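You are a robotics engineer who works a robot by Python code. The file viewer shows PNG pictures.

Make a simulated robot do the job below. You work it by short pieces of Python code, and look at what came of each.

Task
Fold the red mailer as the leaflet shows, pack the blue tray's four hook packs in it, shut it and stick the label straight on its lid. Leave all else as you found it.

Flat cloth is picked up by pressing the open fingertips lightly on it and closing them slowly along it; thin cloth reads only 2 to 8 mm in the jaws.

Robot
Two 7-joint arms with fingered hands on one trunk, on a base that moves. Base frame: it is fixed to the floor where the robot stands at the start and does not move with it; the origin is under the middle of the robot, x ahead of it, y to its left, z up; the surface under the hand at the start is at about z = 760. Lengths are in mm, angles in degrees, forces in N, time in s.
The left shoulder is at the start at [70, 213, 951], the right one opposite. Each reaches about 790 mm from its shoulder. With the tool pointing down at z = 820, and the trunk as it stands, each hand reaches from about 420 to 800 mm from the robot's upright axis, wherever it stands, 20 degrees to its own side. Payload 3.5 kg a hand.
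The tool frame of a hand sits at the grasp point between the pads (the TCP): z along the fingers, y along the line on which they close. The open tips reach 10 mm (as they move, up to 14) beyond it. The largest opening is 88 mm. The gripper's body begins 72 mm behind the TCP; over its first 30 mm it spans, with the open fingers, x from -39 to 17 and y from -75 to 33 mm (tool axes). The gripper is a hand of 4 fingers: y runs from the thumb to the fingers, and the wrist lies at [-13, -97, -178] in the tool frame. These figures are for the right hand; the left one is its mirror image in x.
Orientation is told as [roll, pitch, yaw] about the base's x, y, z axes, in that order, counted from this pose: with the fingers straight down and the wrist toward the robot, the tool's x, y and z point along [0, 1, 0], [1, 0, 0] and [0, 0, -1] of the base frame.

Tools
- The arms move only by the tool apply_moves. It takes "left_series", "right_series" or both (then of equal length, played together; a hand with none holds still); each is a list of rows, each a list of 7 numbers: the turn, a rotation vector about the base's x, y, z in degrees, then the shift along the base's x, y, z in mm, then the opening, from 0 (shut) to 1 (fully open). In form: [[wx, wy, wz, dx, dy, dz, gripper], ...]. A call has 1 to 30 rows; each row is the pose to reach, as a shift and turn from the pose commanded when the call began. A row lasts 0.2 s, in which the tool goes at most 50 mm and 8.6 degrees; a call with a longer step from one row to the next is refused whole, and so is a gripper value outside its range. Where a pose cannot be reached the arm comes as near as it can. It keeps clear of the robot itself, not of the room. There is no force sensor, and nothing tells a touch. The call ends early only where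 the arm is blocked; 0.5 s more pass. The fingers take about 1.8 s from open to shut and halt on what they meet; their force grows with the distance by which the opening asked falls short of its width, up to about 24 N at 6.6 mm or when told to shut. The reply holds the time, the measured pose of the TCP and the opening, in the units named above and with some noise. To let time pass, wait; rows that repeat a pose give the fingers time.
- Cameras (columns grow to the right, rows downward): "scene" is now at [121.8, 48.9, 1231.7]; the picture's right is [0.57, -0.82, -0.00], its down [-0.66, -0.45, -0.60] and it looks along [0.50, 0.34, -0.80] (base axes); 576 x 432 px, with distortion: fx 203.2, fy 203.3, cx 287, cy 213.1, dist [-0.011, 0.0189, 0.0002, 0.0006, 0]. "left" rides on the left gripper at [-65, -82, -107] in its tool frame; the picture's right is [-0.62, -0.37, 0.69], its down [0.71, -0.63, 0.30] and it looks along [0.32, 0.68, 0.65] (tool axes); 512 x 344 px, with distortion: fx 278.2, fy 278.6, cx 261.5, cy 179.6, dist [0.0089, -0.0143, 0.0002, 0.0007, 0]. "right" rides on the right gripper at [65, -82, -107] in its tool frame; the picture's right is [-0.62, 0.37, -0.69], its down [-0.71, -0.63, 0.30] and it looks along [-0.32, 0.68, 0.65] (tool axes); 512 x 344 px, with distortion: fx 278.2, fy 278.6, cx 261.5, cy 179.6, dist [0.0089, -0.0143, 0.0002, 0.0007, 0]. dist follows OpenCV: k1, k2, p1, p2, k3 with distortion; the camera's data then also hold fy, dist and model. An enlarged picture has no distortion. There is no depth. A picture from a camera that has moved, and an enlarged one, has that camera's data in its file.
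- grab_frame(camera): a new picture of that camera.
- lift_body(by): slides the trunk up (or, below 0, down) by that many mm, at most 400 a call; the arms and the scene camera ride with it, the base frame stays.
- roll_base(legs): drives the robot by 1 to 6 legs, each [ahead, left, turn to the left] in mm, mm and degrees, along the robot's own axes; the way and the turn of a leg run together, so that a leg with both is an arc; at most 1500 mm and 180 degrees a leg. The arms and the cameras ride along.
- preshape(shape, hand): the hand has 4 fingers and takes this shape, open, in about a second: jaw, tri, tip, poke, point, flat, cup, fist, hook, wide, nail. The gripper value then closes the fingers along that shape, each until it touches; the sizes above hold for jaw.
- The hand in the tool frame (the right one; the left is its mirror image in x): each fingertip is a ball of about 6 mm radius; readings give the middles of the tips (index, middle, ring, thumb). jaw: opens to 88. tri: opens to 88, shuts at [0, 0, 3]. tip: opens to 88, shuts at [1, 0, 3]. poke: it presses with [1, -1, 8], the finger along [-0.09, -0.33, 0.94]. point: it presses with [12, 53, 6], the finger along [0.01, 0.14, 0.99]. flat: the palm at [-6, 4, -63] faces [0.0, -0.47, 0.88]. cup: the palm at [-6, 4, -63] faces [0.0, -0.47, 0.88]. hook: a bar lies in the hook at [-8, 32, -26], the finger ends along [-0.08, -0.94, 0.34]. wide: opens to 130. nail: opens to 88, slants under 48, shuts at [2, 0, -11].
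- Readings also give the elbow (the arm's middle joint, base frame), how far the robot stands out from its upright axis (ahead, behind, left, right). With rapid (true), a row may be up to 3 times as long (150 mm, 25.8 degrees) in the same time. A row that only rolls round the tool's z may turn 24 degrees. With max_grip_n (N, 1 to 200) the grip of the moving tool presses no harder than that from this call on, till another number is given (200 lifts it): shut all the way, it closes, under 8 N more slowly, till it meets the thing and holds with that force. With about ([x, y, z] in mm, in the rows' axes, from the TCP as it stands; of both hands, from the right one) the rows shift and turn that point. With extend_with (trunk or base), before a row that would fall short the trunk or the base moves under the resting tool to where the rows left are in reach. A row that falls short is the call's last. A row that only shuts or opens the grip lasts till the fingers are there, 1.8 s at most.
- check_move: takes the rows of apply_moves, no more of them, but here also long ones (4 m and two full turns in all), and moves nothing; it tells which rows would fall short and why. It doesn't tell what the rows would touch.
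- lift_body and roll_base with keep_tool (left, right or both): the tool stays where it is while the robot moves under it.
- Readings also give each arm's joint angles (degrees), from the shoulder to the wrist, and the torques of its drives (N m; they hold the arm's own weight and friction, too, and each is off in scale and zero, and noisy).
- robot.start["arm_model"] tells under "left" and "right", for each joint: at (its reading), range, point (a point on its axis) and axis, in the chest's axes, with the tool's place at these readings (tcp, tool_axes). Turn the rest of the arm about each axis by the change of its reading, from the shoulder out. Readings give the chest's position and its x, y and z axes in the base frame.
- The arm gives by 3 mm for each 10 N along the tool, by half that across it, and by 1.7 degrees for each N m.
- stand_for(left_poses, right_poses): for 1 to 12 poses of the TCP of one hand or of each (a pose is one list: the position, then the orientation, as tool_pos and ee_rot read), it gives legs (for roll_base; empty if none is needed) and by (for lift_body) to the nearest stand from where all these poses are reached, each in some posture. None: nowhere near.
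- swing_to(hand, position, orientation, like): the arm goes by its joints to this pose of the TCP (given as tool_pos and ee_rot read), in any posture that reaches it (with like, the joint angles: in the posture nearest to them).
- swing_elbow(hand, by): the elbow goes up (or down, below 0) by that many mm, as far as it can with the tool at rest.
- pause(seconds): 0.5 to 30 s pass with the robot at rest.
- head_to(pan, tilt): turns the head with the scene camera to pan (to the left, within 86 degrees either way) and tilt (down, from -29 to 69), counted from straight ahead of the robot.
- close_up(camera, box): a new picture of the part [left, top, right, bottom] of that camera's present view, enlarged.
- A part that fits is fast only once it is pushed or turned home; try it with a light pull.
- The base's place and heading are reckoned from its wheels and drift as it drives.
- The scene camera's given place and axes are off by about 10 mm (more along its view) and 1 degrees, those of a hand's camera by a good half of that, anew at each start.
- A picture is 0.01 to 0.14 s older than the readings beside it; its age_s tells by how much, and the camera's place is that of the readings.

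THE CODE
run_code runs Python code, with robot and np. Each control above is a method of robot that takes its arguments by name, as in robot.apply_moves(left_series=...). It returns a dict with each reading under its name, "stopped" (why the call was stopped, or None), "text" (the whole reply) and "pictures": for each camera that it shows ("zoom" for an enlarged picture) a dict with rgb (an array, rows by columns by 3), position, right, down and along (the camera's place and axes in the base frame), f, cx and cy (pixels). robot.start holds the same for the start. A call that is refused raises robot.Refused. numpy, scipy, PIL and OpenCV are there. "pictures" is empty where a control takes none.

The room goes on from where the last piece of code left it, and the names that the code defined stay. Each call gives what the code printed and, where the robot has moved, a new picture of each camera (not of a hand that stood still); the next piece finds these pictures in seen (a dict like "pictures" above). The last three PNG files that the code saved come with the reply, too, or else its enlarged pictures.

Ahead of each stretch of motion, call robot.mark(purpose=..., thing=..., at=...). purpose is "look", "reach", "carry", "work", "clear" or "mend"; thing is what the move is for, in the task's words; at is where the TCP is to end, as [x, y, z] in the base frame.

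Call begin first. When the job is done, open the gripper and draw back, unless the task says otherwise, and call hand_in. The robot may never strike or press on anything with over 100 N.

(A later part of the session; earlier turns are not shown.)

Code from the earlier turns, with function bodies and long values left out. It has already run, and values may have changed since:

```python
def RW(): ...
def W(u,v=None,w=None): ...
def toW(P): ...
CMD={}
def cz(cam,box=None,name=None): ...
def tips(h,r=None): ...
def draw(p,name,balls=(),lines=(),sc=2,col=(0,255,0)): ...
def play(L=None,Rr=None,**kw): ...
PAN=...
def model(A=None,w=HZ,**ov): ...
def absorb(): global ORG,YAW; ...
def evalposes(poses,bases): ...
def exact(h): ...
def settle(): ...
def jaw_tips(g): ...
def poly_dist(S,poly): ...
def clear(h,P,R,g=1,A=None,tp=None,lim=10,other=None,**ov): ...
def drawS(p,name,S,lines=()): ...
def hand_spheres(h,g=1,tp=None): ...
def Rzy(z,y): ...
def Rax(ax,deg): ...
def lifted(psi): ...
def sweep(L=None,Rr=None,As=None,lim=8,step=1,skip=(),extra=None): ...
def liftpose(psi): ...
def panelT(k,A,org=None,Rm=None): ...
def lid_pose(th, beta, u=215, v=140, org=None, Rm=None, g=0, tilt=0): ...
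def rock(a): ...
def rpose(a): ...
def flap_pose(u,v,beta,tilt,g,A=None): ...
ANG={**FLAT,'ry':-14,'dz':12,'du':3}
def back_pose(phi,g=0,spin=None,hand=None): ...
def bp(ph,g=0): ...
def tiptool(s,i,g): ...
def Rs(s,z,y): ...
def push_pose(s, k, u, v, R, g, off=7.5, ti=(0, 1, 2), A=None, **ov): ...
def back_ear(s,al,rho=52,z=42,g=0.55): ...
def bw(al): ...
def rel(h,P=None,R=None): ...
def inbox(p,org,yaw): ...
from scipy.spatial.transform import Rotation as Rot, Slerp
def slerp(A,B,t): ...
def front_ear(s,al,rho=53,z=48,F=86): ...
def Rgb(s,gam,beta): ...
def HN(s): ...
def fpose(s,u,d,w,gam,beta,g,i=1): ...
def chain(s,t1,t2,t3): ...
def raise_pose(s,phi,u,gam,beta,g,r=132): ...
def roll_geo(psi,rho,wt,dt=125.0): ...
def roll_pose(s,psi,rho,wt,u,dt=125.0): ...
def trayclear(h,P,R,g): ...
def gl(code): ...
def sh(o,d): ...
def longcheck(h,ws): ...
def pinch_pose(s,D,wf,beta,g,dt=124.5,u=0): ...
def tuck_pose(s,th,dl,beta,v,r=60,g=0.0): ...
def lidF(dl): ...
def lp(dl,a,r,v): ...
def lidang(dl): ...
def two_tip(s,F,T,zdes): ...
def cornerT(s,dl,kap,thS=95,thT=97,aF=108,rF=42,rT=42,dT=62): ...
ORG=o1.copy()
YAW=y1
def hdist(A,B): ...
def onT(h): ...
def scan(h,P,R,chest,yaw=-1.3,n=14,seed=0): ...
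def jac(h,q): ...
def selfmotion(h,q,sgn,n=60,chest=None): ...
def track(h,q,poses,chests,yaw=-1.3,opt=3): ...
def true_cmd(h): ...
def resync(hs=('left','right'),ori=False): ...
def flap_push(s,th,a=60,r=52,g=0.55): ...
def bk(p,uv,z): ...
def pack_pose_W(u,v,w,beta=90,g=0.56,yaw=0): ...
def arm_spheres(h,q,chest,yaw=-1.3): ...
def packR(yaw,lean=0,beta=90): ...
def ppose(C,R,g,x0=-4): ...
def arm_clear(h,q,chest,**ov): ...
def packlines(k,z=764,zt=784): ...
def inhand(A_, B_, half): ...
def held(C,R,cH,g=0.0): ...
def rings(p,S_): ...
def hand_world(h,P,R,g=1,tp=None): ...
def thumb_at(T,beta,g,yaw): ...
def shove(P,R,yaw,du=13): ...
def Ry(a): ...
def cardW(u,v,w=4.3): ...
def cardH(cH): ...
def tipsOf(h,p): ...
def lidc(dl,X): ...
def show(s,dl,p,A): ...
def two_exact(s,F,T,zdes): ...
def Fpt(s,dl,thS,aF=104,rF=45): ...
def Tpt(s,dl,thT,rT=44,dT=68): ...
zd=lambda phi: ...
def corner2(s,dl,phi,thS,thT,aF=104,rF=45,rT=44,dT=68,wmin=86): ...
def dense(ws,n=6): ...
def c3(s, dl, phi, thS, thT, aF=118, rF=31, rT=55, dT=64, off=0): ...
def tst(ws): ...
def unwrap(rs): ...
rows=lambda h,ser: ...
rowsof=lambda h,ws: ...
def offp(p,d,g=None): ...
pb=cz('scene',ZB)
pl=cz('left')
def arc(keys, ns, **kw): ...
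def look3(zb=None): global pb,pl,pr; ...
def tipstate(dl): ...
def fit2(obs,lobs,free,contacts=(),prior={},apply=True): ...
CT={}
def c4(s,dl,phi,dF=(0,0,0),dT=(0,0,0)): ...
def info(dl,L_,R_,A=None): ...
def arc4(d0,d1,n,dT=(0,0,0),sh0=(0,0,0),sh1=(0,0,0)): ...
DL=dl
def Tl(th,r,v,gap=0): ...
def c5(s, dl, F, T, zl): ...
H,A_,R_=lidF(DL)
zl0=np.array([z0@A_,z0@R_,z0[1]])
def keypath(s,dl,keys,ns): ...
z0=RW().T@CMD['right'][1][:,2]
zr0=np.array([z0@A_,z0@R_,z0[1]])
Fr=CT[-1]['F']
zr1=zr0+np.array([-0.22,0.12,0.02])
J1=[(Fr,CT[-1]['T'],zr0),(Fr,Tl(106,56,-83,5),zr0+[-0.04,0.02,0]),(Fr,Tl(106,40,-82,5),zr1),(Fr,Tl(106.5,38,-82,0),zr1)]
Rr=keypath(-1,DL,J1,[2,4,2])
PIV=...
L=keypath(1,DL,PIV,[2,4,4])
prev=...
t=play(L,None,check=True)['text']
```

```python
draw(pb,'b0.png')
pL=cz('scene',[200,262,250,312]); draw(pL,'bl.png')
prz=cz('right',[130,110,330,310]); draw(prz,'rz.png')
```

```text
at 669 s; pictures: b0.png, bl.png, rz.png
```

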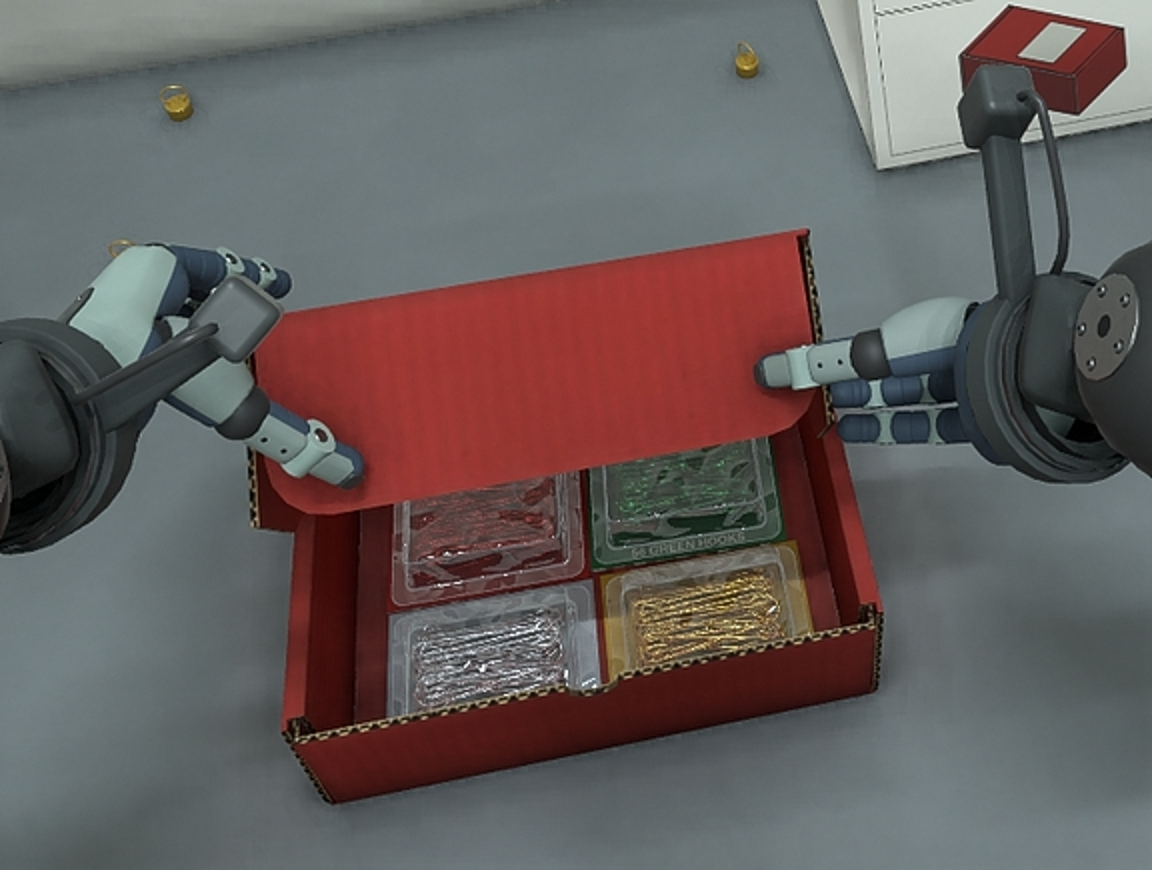

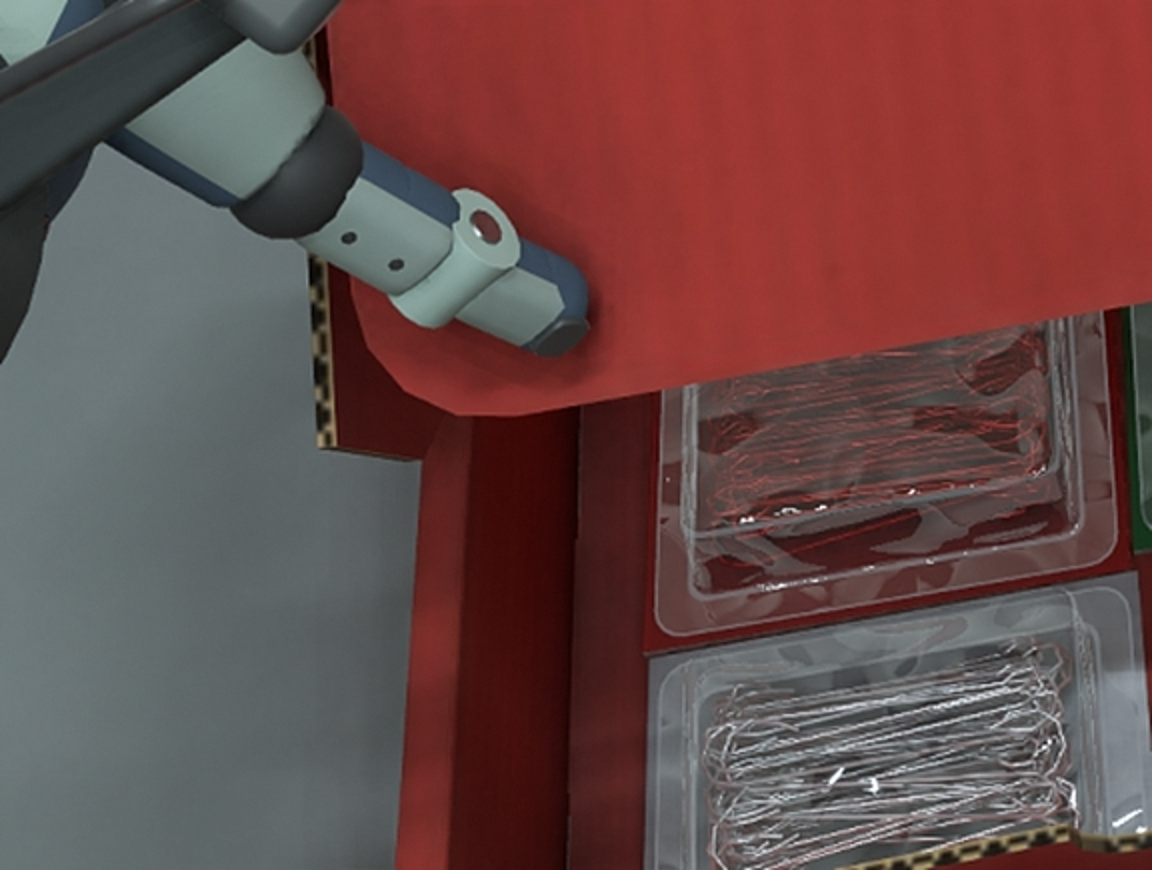

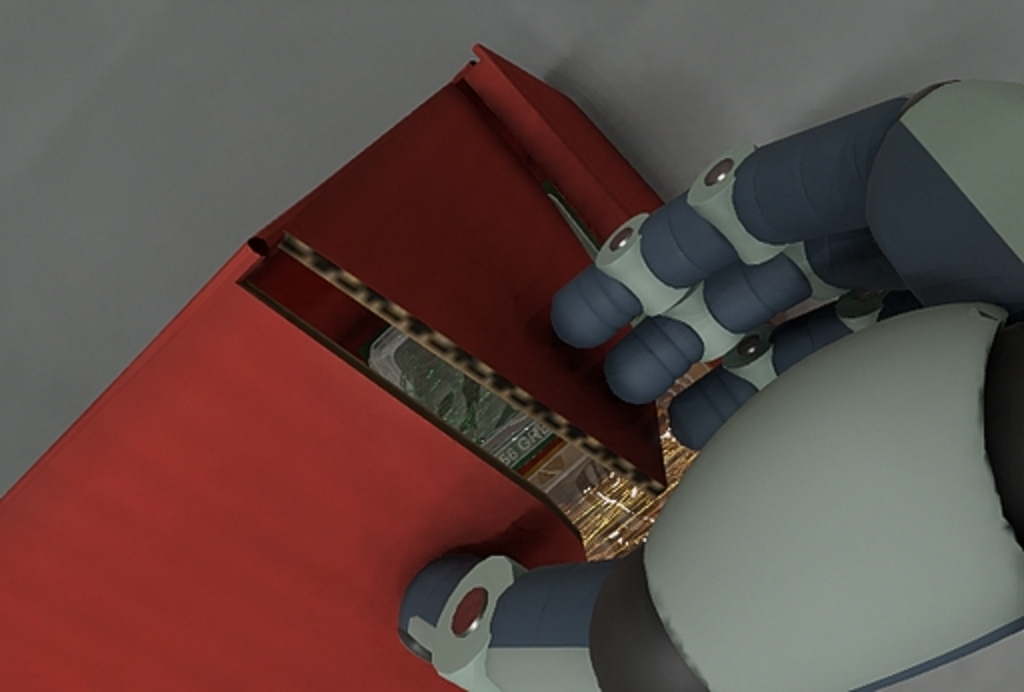

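```python
obs=[(pb,(293,741),'F',(-158,114.5)),(pb,(877,623),'F',(-158,-114.5)),
(pb,(806,233),'lid',(312,-108.5)),(pl,(443,405),'lid',(312,108.5)),(prz,(258,246),'lid',(312,-108.5)),
(pL,(327,447),'LL',(282,177.5)),(prz,(660,489),'LR',(282,-177.5)),(pL,(510,417),'T',(385,85,0))]
lobs=[(pb,(600,747),'floor',(-80,100,0),(-80,-100,0)),(pb,(800,705),'floor',(-80,100,0),(-80,-100,0)),(pb,(400,789),'floor',(-80,100,0),(-80,-100,0)),
(prz,(455,79),'lid',(170,-108.5,0.5),(305,-108.5,0.5)),(pl,(900,337),'lid',(313,100,0.5),(313,-100,0.5)),(pb,(400,296),'lid',(313,100,0.5),(313,-100,0.5)),
(pL,(1100,310),'T',(385,85,0),(385,-85,0)),(pb,(740,441),'T',(385,85,0),(385,-85,0))]
ANG['lid']=lidang(23); ANG['LL']=80; ANG['T']=100
fit2(obs,lobs,['du','dv','rz','B','lid','T','LL','LR'],contacts=[(tips('right')[3],'T')])
absorb(); print(ORG,YAW); dl=ANG['lid']-90+ANG['B']; print('dl',dl); tipstate(dl)
draw(pb,'b.png',lines=model()); draw(pl,'l.png',lines=model()); draw(prz,'r.png',lines=model())
```

```text
{'du': 0.8, 'dv': 1.3, 'rz': -0.3, 'B': 91.5, 'lid': 24.2, 'T': 101.3, 'LL': 85.4, 'LR': 92.0} 
res [ 1.9  0.2 -1.7 -0.   1.6 -1.5 -1.8  1.   3.8 -1.7 -0.  -0.3  0.5  0.6
 -3.7  0.4  0.1 -0.   0.3 -0.1  0.4 -0.8 -0.5 -0.9 -1.1]
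[514.79749377 247.41821996 759.5       ] -1.862349636711995
dl 25.709453575438914
left arv [[114.4, -23.1, 104.1], [110.1, -15.6, 115.5], [106.5, -7.7, 127.2], [155.3, 57.5, 73.7]] flap by finger [-79.6 -37.3  -0.7] tuck by thumb 96.2 w [193.6 186.4 179.8 195.5]
right arv [[110.2, 43.6, -113.3], [107.8, 58.6, -112.8], [108.1, 72.4, -115.1], [152.1, 50.8, -85.5]] flap by finger [92.2 92.1 89.9] tuck by thumb 100.6 w [160.9 152.2 146.4 195.5]
at 669 s; pictures: b.png, l.png, r.png
```

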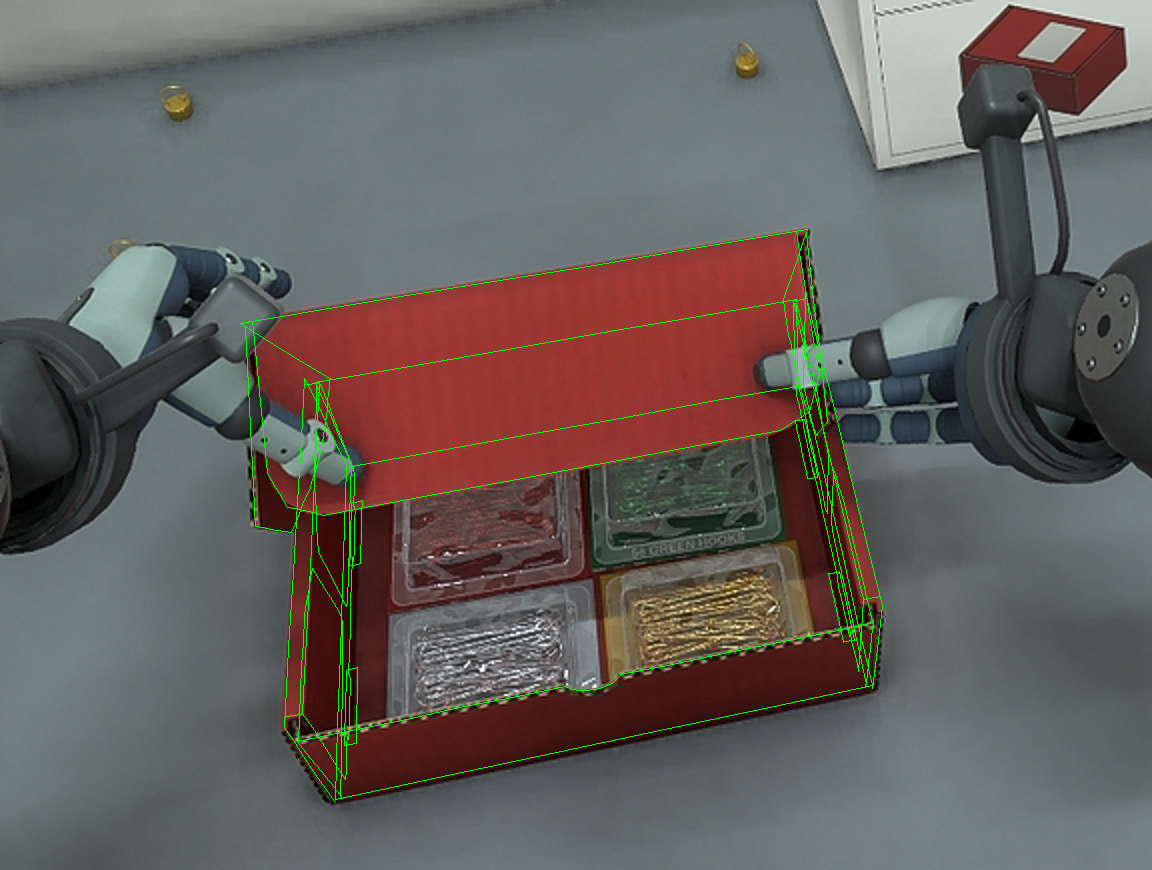

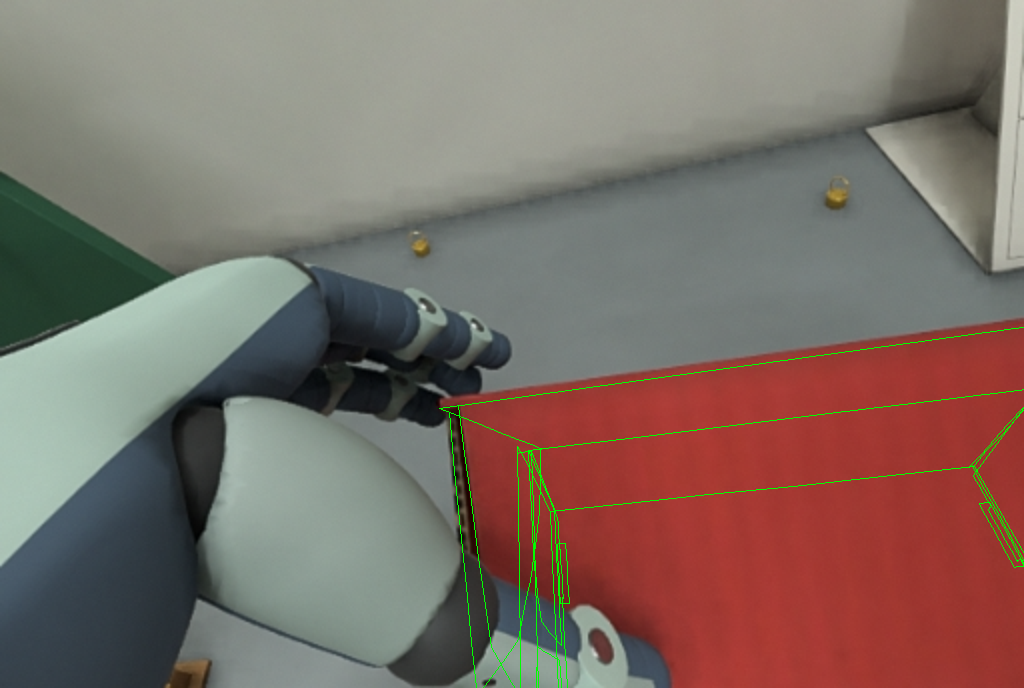

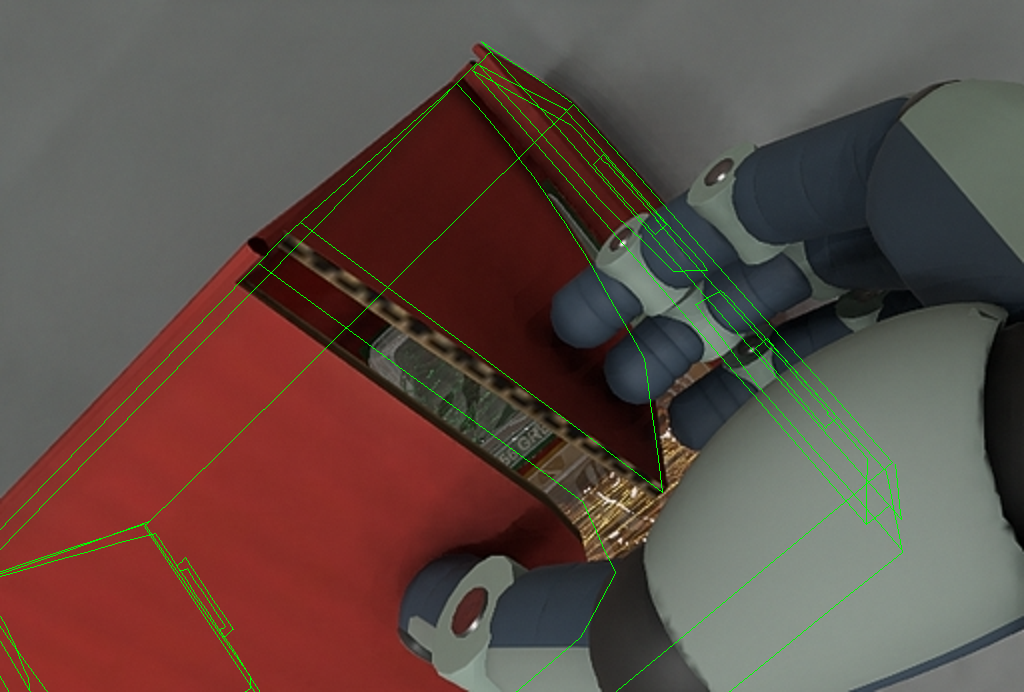

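```python
DL=dl; H,A_,R_=lidF(DL)
Lc=lidc(DL,tipsOf('left',CMD['left'])); z0=RW().T@CMD['left'][1][:,2]; zl0=np.array([z0@A_,z0@R_,z0[1]]); print(Lc.round(1),zl0.round(2))
ZS=np.array([-0.75,0.6,-0.2])
PIV=[(Lc[0],Lc[3],zl0),((112,-26,90),Tl(101,52,72,5),(-0.8,0.4,-0.4)),((108,-19,68),Tl(101,46,68,5),(-0.78,0.55,-0.24)),((106,-10,63),Tl(101,42,66,3),ZS)]
L=keypath(1,DL,PIV,[3,3,2]); prev=CMD['left']
for p in L:
    print(lidc(DL,tipsOf('left',p)).round(0).tolist(),'g %.2f'%p[2],'turn %.1f'%np.degrees(Rot.from_matrix(p[1]@prev[1].T).magnitude()),clear('left',*p,lim=6)); prev=p
B0=ANG['B']; L2=[]
for s_ in (0.25,0.5,0.75,1):
    ANG['B']=B0+(94.3-B0)*s_; d=DL+(32-DL)*s_
    L2.append(c5(1,d,np.array([106,-9.5+0*s_,63]),Tl(102,42,66,3-2*s_),ZS))
print(lidc(32,tipsOf('left',L2[-1])).round(1),lidc(32,toW(tips('right'))).round(1))
ANG['B']=B0
t=play(L+L2,None,check=True)['text']; assert t.startswith('every row')
```

```text
[[115.9 -22.6 104.9]
 [109.8 -15.6 115.4]
 [107.4  -8.6 127.7]
 [156.4  56.4  73.5]] [-0.83  0.2  -0.52]
[[115.0, -24.0, 100.0], [109.0, -17.0, 111.0], [107.0, -11.0, 124.0], [156.0, 55.0, 73.0]] g 0.93 turn 4.5 {'T:tip': 6}
[[113.0, -25.0, 95.0], [108.0, -19.0, 107.0], [107.0, -14.0, 120.0], [156.0, 54.0, 72.0]] g 0.93 turn 4.5 {'T:tip': 5}
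[[112.0, -26.0, 90.0], [107.0, -21.0, 102.0], [106.0, -16.0, 116.0], [156.0, 53.0, 72.0]] g 0.93 turn 4.4 {'T:tip': 5}
[[111.0, -24.0, 83.0], [107.0, -19.0, 95.0], [106.0, -16.0, 109.0], [157.0, 51.0, 71.0]] g 0.88 turn 5.5 {'T:tip': 5}
[[109.0, -21.0, 75.0], [106.0, -18.0, 88.0], [106.0, -16.0, 103.0], [157.0, 50.0, 69.0]] g 0.84 turn 5.7 {'T:tip': 5}
[[108.0, -19.0, 68.0], [105.0, -16.0, 81.0], [105.0, -15.0, 96.0], [157.0, 48.0, 68.0]] g 0.81 turn 5.9 {'T:tip': 5}
[[107.0, -14.0, 66.0], [104.0, -12.0, 79.0], [104.0, -11.0, 93.0], [157.0, 45.0, 67.0]] g 0.75 turn 3.5 {'lid:tip': 4, 'T:tip': 4}
[[106.0, -10.0, 63.0], [103.0, -8.0, 77.0], [104.0, -8.0, 91.0], [156.0, 43.0, 66.0]] g 0.70 turn 4.0 {'lid:tip': 0, 'T:tip': 3}
[[106.   -9.5  63. ]
 [103.2  -7.4  76.6]
 [103.6  -7.1  90.9]
 [153.6  42.8  66. ]] [[ 112.5   28.  -113.3]
 [ 111.8   43.1 -112.8]
 [ 113.5   56.9 -115.1]
 [ 154.9   30.5  -85.5]]
every row is in reach
left fingertips at the last pose, as now bent (base frame): [[554.0, 309.0, 932.0], [554.0, 323.0, 930.0], [554.0, 337.0, 929.0], [461.0, 315.0, 950.0]]
at 669 s; pictures: scene
```

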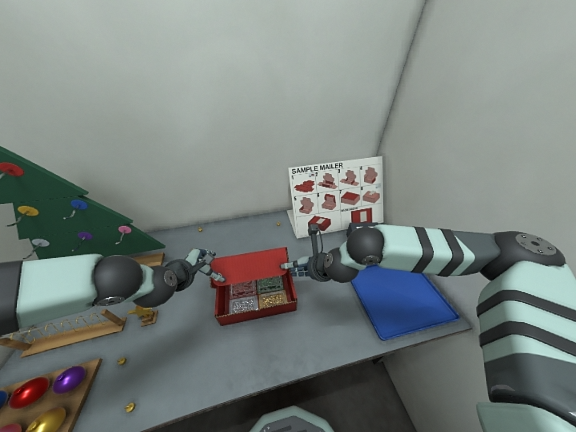

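```python
def rotH(p,ang,B=94.3):
    b=np.radians(B); Hh=W(79+79*np.cos(b),0,1.5+79*np.sin(b)); Q=Rax(RW()@np.array([0,-1.,0]),ang)
    return (Hh+Q@(p[0]-Hh),Q@p[1],p[2])
r0=tuple(CMD['right']); Rr=[r0]*(len(L)+2)+[rotH(r0,1.5),rotH(r0,3)]
print(toW(Rr[-1][0])-toW(r0[0]))
t=play(L+L2,Rr,check=True)['text']; assert t.startswith('every row')
play(L,None,quiet=True)
robot.mark(purpose='work',thing='mailer lid',at=L2[-1][0].round(0).tolist())
play(L2,Rr[-4:]); ANG['B']=94.3; ANG['lid']=lidang(32); ANG['T']=103
look3(); tipstate(32)
pL=cz('scene',[200,262,250,312]); draw(pL,'l.png',lines=[model()[list(PAN).index('LL')]])
```

```text
[-4.88049179e+00  1.42108547e-14 -5.30559851e+00]
every row is in reach
left fingertips at the last pose, as now bent (base frame): [[554.0, 309.0, 932.0], [554.0, 323.0, 930.0], [554.0, 337.0, 929.0], [461.0, 315.0, 950.0]]
right fingertips at the last pose, as now bent (base frame): [[497.0, 136.0, 914.0], [485.0, 136.0, 906.0], [472.0, 135.0, 899.0], [471.0, 166.0, 948.0]]
t 672.8 stopped None chest [4.6, 250.1, 1142.4]
left W [ -9.   67.9 184.4] rpy [-11.1  11.    1.6] err [-0.1  0.3  0.3] [ 0.2  0.5 -0.2] w 56.1 jaw 
   q [130.2, 20.1, 44.9, 109.7, 39.6, -0.4, 1.8] tq [11.55, -0.66, 3.94, -2.15, -0.21, -0.12, -0.03] 
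   tips [[-4.7, 33.2, 2.6], [8.8, 35.9, 2.2], [23.6, 35.7, -0.5], [-0.5, -35.7, 2.7]] elb [306.9, 535.3, 1306.0]
right W [ -30.2 -101.   169.5] rpy [ 51.7  45.4 -54.3] err [ 0.4  0.2 -1.3] [ 0.2  0.5 -0. ] w 36.2 jaw 
   q [93.3, 50.6, 84.0, 128.9, 58.0, 29.3, 70.9] tq [10.99, -0.86, 6.02, -0.04, -0.88, 0.32, 0.0] 
   tips [[5.4, 24.1, 4.4], [-9.6, 25.1, 3.0], [-23.2, 26.3, 0.4], [0.5, -25.1, 3.1]] elb [273.3, -179.8, 1150.3]
left arv [[107.9, -8.8, 63.7], [104.6, -9.0, 77.1], [104.8, -8.4, 92.1], [154.3, 42.3, 65.9]] flap by finger [-158.9 -149.9 -126.1] tuck by thumb 99.9 w [176.4 173.8 173.6 188.7]
right arv [[108.3, 35.3, -111.6], [107.8, 50.4, -111.9], [108.0, 64.2, -113.5], [149.3, 38.8, -84.2]] flap by finger [95.5 93.5 91.4] tuck by thumb 108.0 w [153.4 145.  137.8 186.3]
at 673 s; pictures: scene, right, left, b.png, r.png, l.png
```

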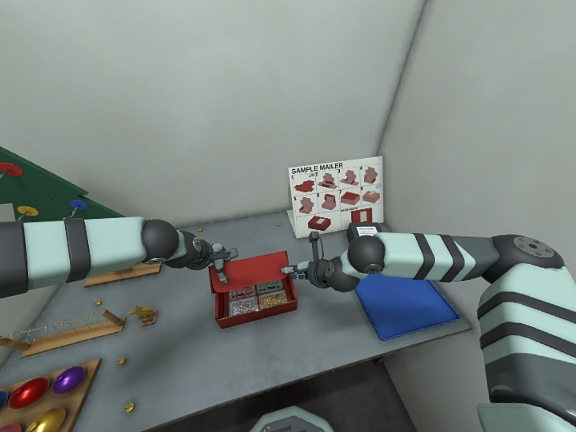

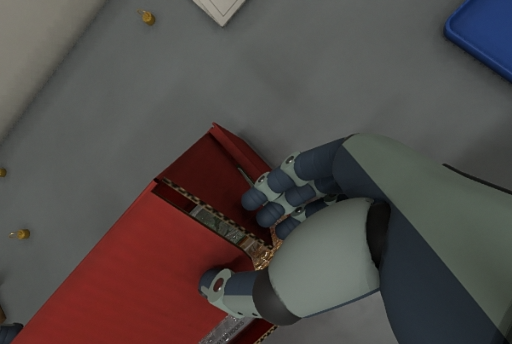

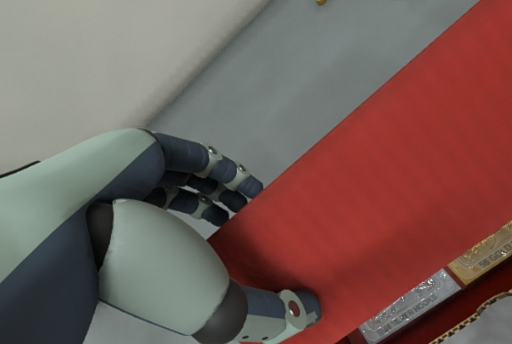

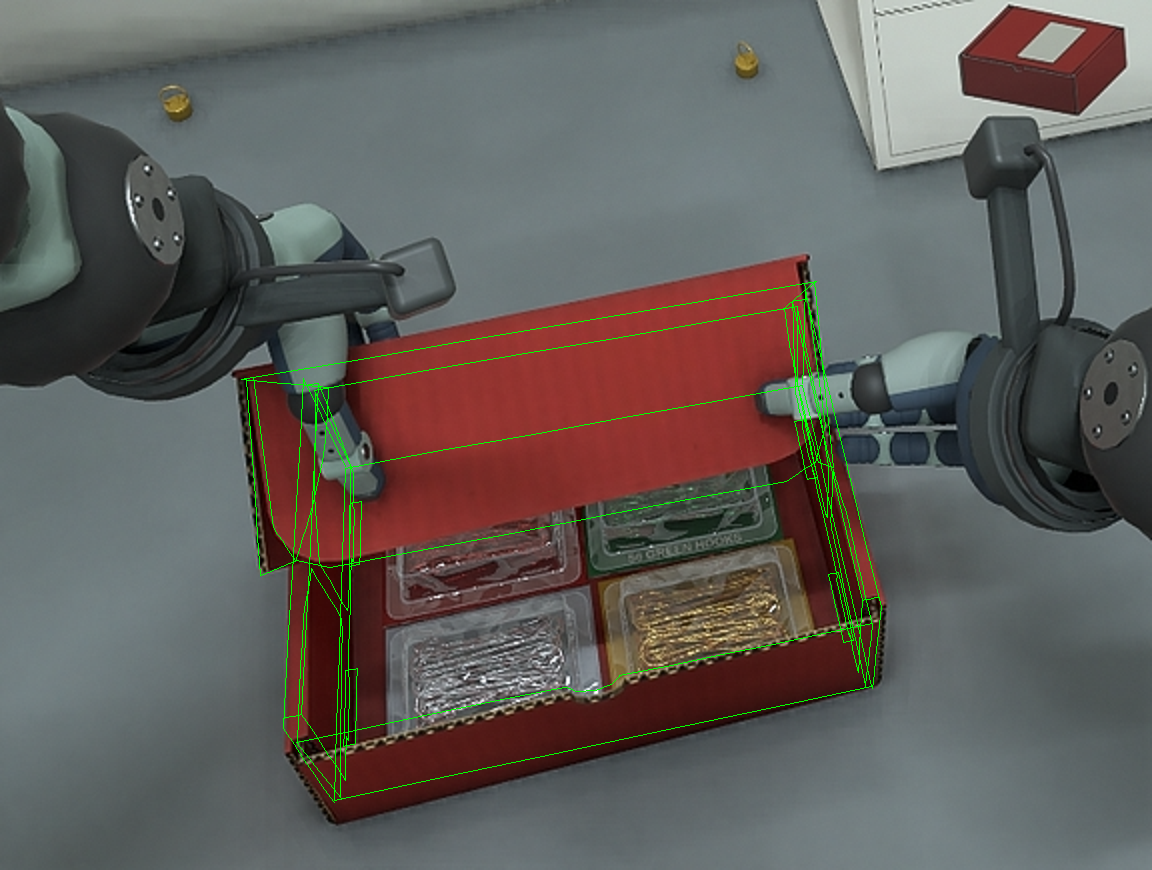

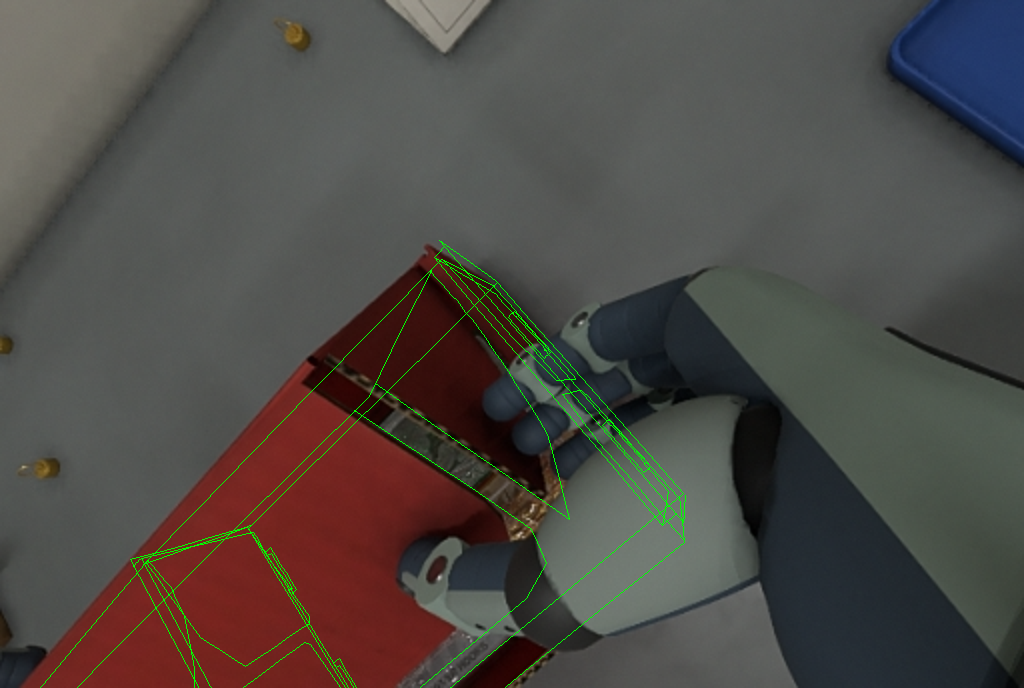

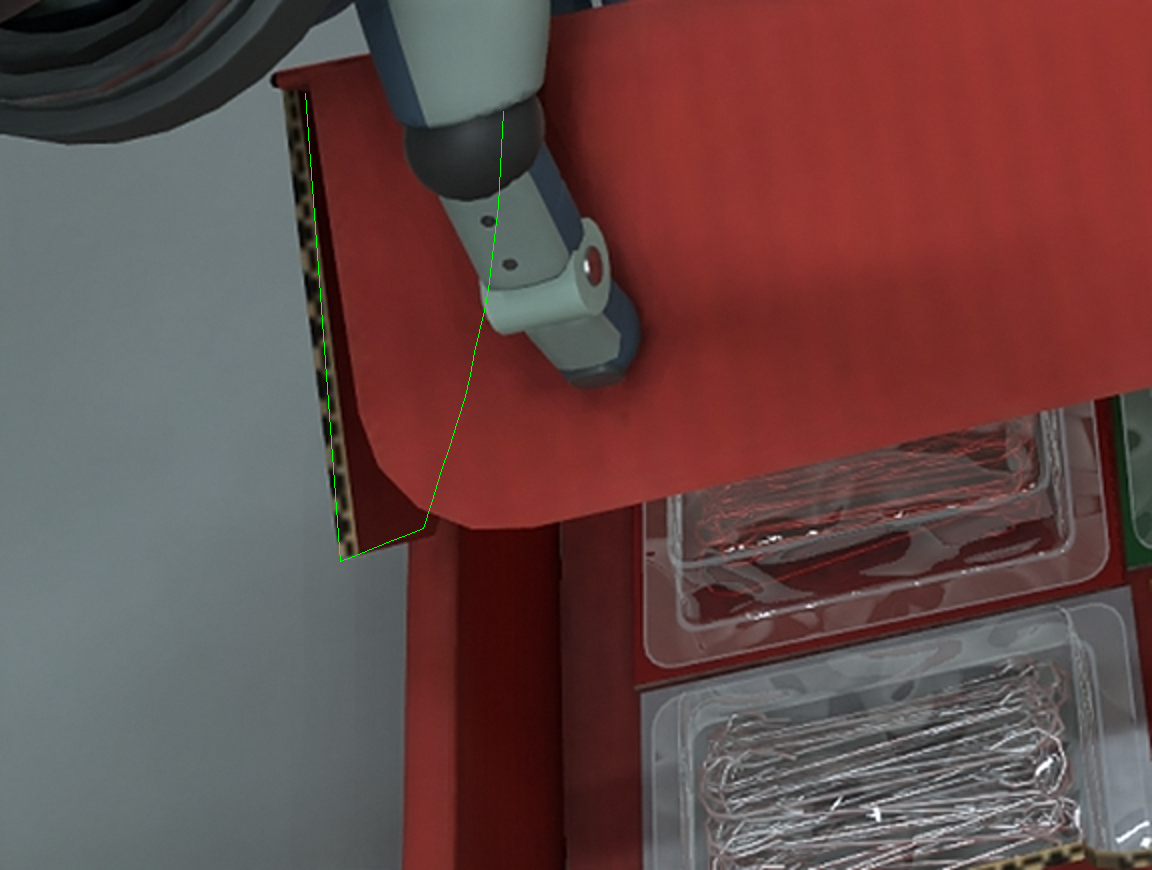

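```python
draw(pb,'b0.png'); draw(pL,'bl.png')
prz=cz('right',[130,110,330,310]); draw(prz,'rz.png')
```

```text
at 673 s; pictures: b0.png, bl.png, rz.png
```

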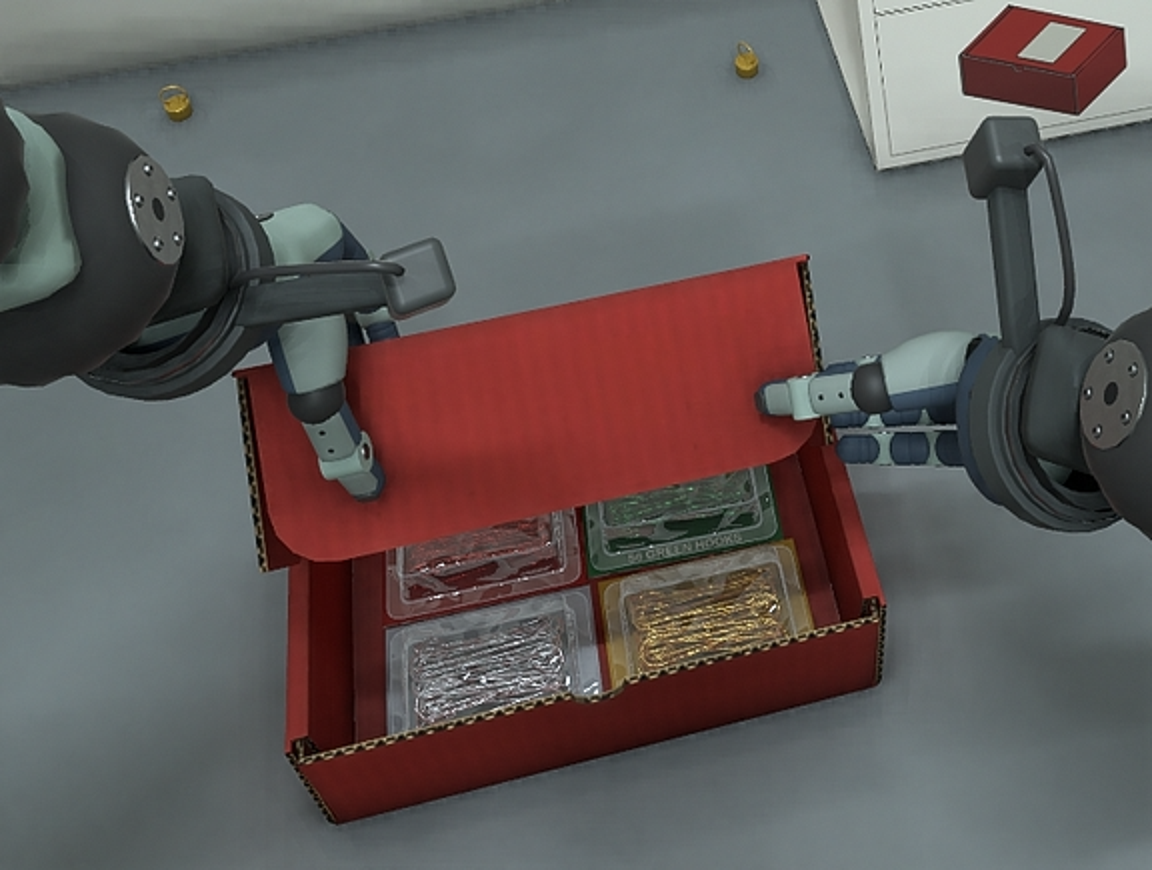

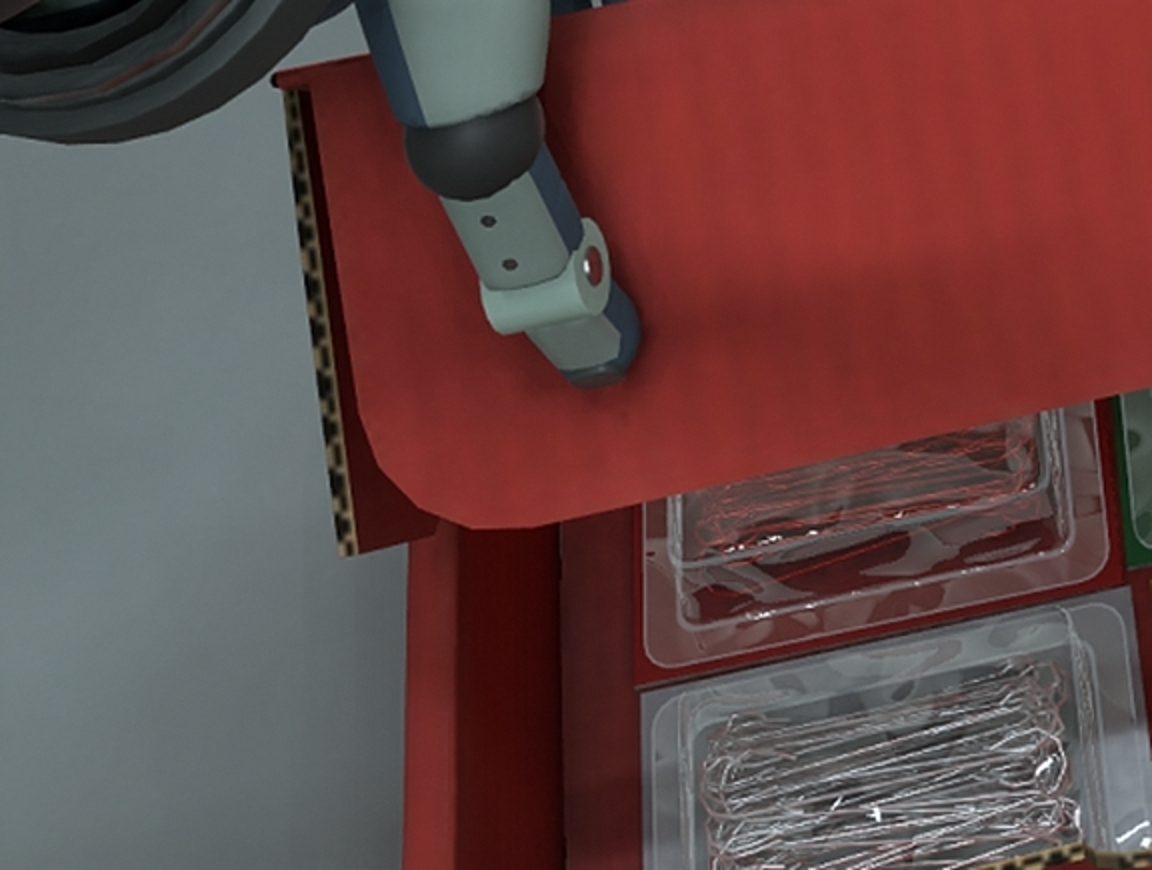

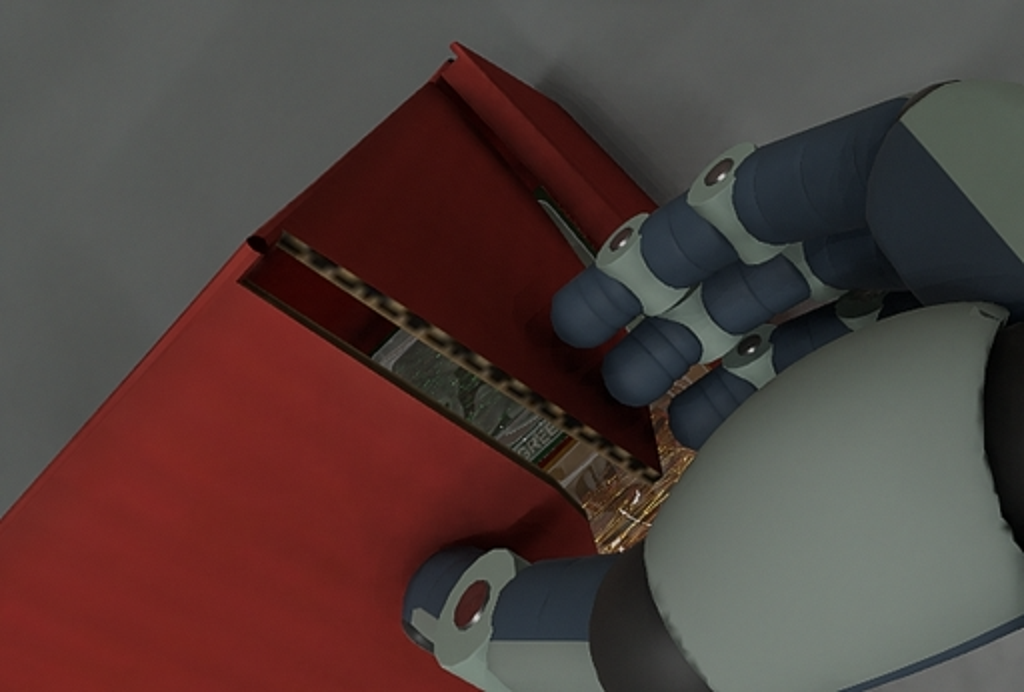

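```python
obs=[(pb,(297,763),'F',(-158,114.5)),(pb,(877,619),'F',(-158,-114.5)),
(pb,(806,258),'lid',(312,-108.5)),(pL,(276,80),'lid',(312,108.5)),(prz,(257,243),'lid',(312,-108.5)),
(pL,(348,556),'LL',(282,177.5)),(pL,(432,539),'LL',(227,177.5)),(prz,(656,474),'LR',(282,-177.5)),(pL,(530,527),'T',(385,85,0))]
lobs=[(pb,(600,754),'floor',(-80,100,0),(-80,-100,0)),(pb,(800,704),'floor',(-80,100,0),(-80,-100,0)),(pb,(400,806),'floor',(-80,100,0),(-80,-100,0)),
(prz,(435,76),'lid',(170,-108.5,0.5),(305,-108.5,0.5)),(pl,(900,55),'lid',(313,100,0.5),(313,-100,0.5)),(pl,(500,402),'lid',(313,100,0.5),(313,-100,0.5)),
(pL,(1100,400),'T',(385,85,0),(385,-85,0)),(pb,(740,471),'T',(385,85,0),(385,-85,0))]
ANG['lid']=lidang(29)
fit2(obs,lobs,['du','dv','rz','B','lid','T','LL','LR'],contacts=[(tips('right')[3],'T'),(tips('left')[2],'lid')])
absorb(); print(ORG,YAW); dl=ANG['lid']-90+ANG['B']; print('dl',dl); tipstate(dl)
draw(pb,'b.png',lines=model()); draw(pL,'l.png',lines=model()); draw(prz,'r.png',lines=model())
```

```text
{'du': -3.0, 'dv': 1.8, 'rz': 2.6, 'B': 90.9, 'lid': 29.4, 'T': 103.2, 'LL': 87.3, 'LR': 92.3} 
res [ 1.9  0.  -0.4 -0.9  1.  -0.8 -0.8  0.6  3.7 -0.2  0.7 -0.1 -0.9 -0.9
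  1.   1.1 -4.   0.8  0.6 -0.3  0.8  0.  -1.1 -0.6 -0.8 -1.2 -0.8 -0.3]
[511.86030452 249.29136929 759.5       ] 0.7799097240960486
dl 30.314852887294407
left arv [[107.3, -6.6, 60.6], [103.8, -7.3, 73.9], [103.6, -7.3, 89.0], [152.1, 45.7, 66.0]] flap by finger [-162.9 -155.1 -136.4] tuck by thumb 101.8 w [176.4 173.8 173.6 188.7]
right arv [[110.5, 44.5, -112.8], [109.6, 59.6, -112.5], [109.3, 73.4, -113.5], [150.7, 48.1, -84.2]] flap by finger [92.9 92.4 91.2] tuck by thumb 102.9 w [153.4 145.  137.8 186.3]
at 673 s; pictures: b.png, l.png, r.png
```

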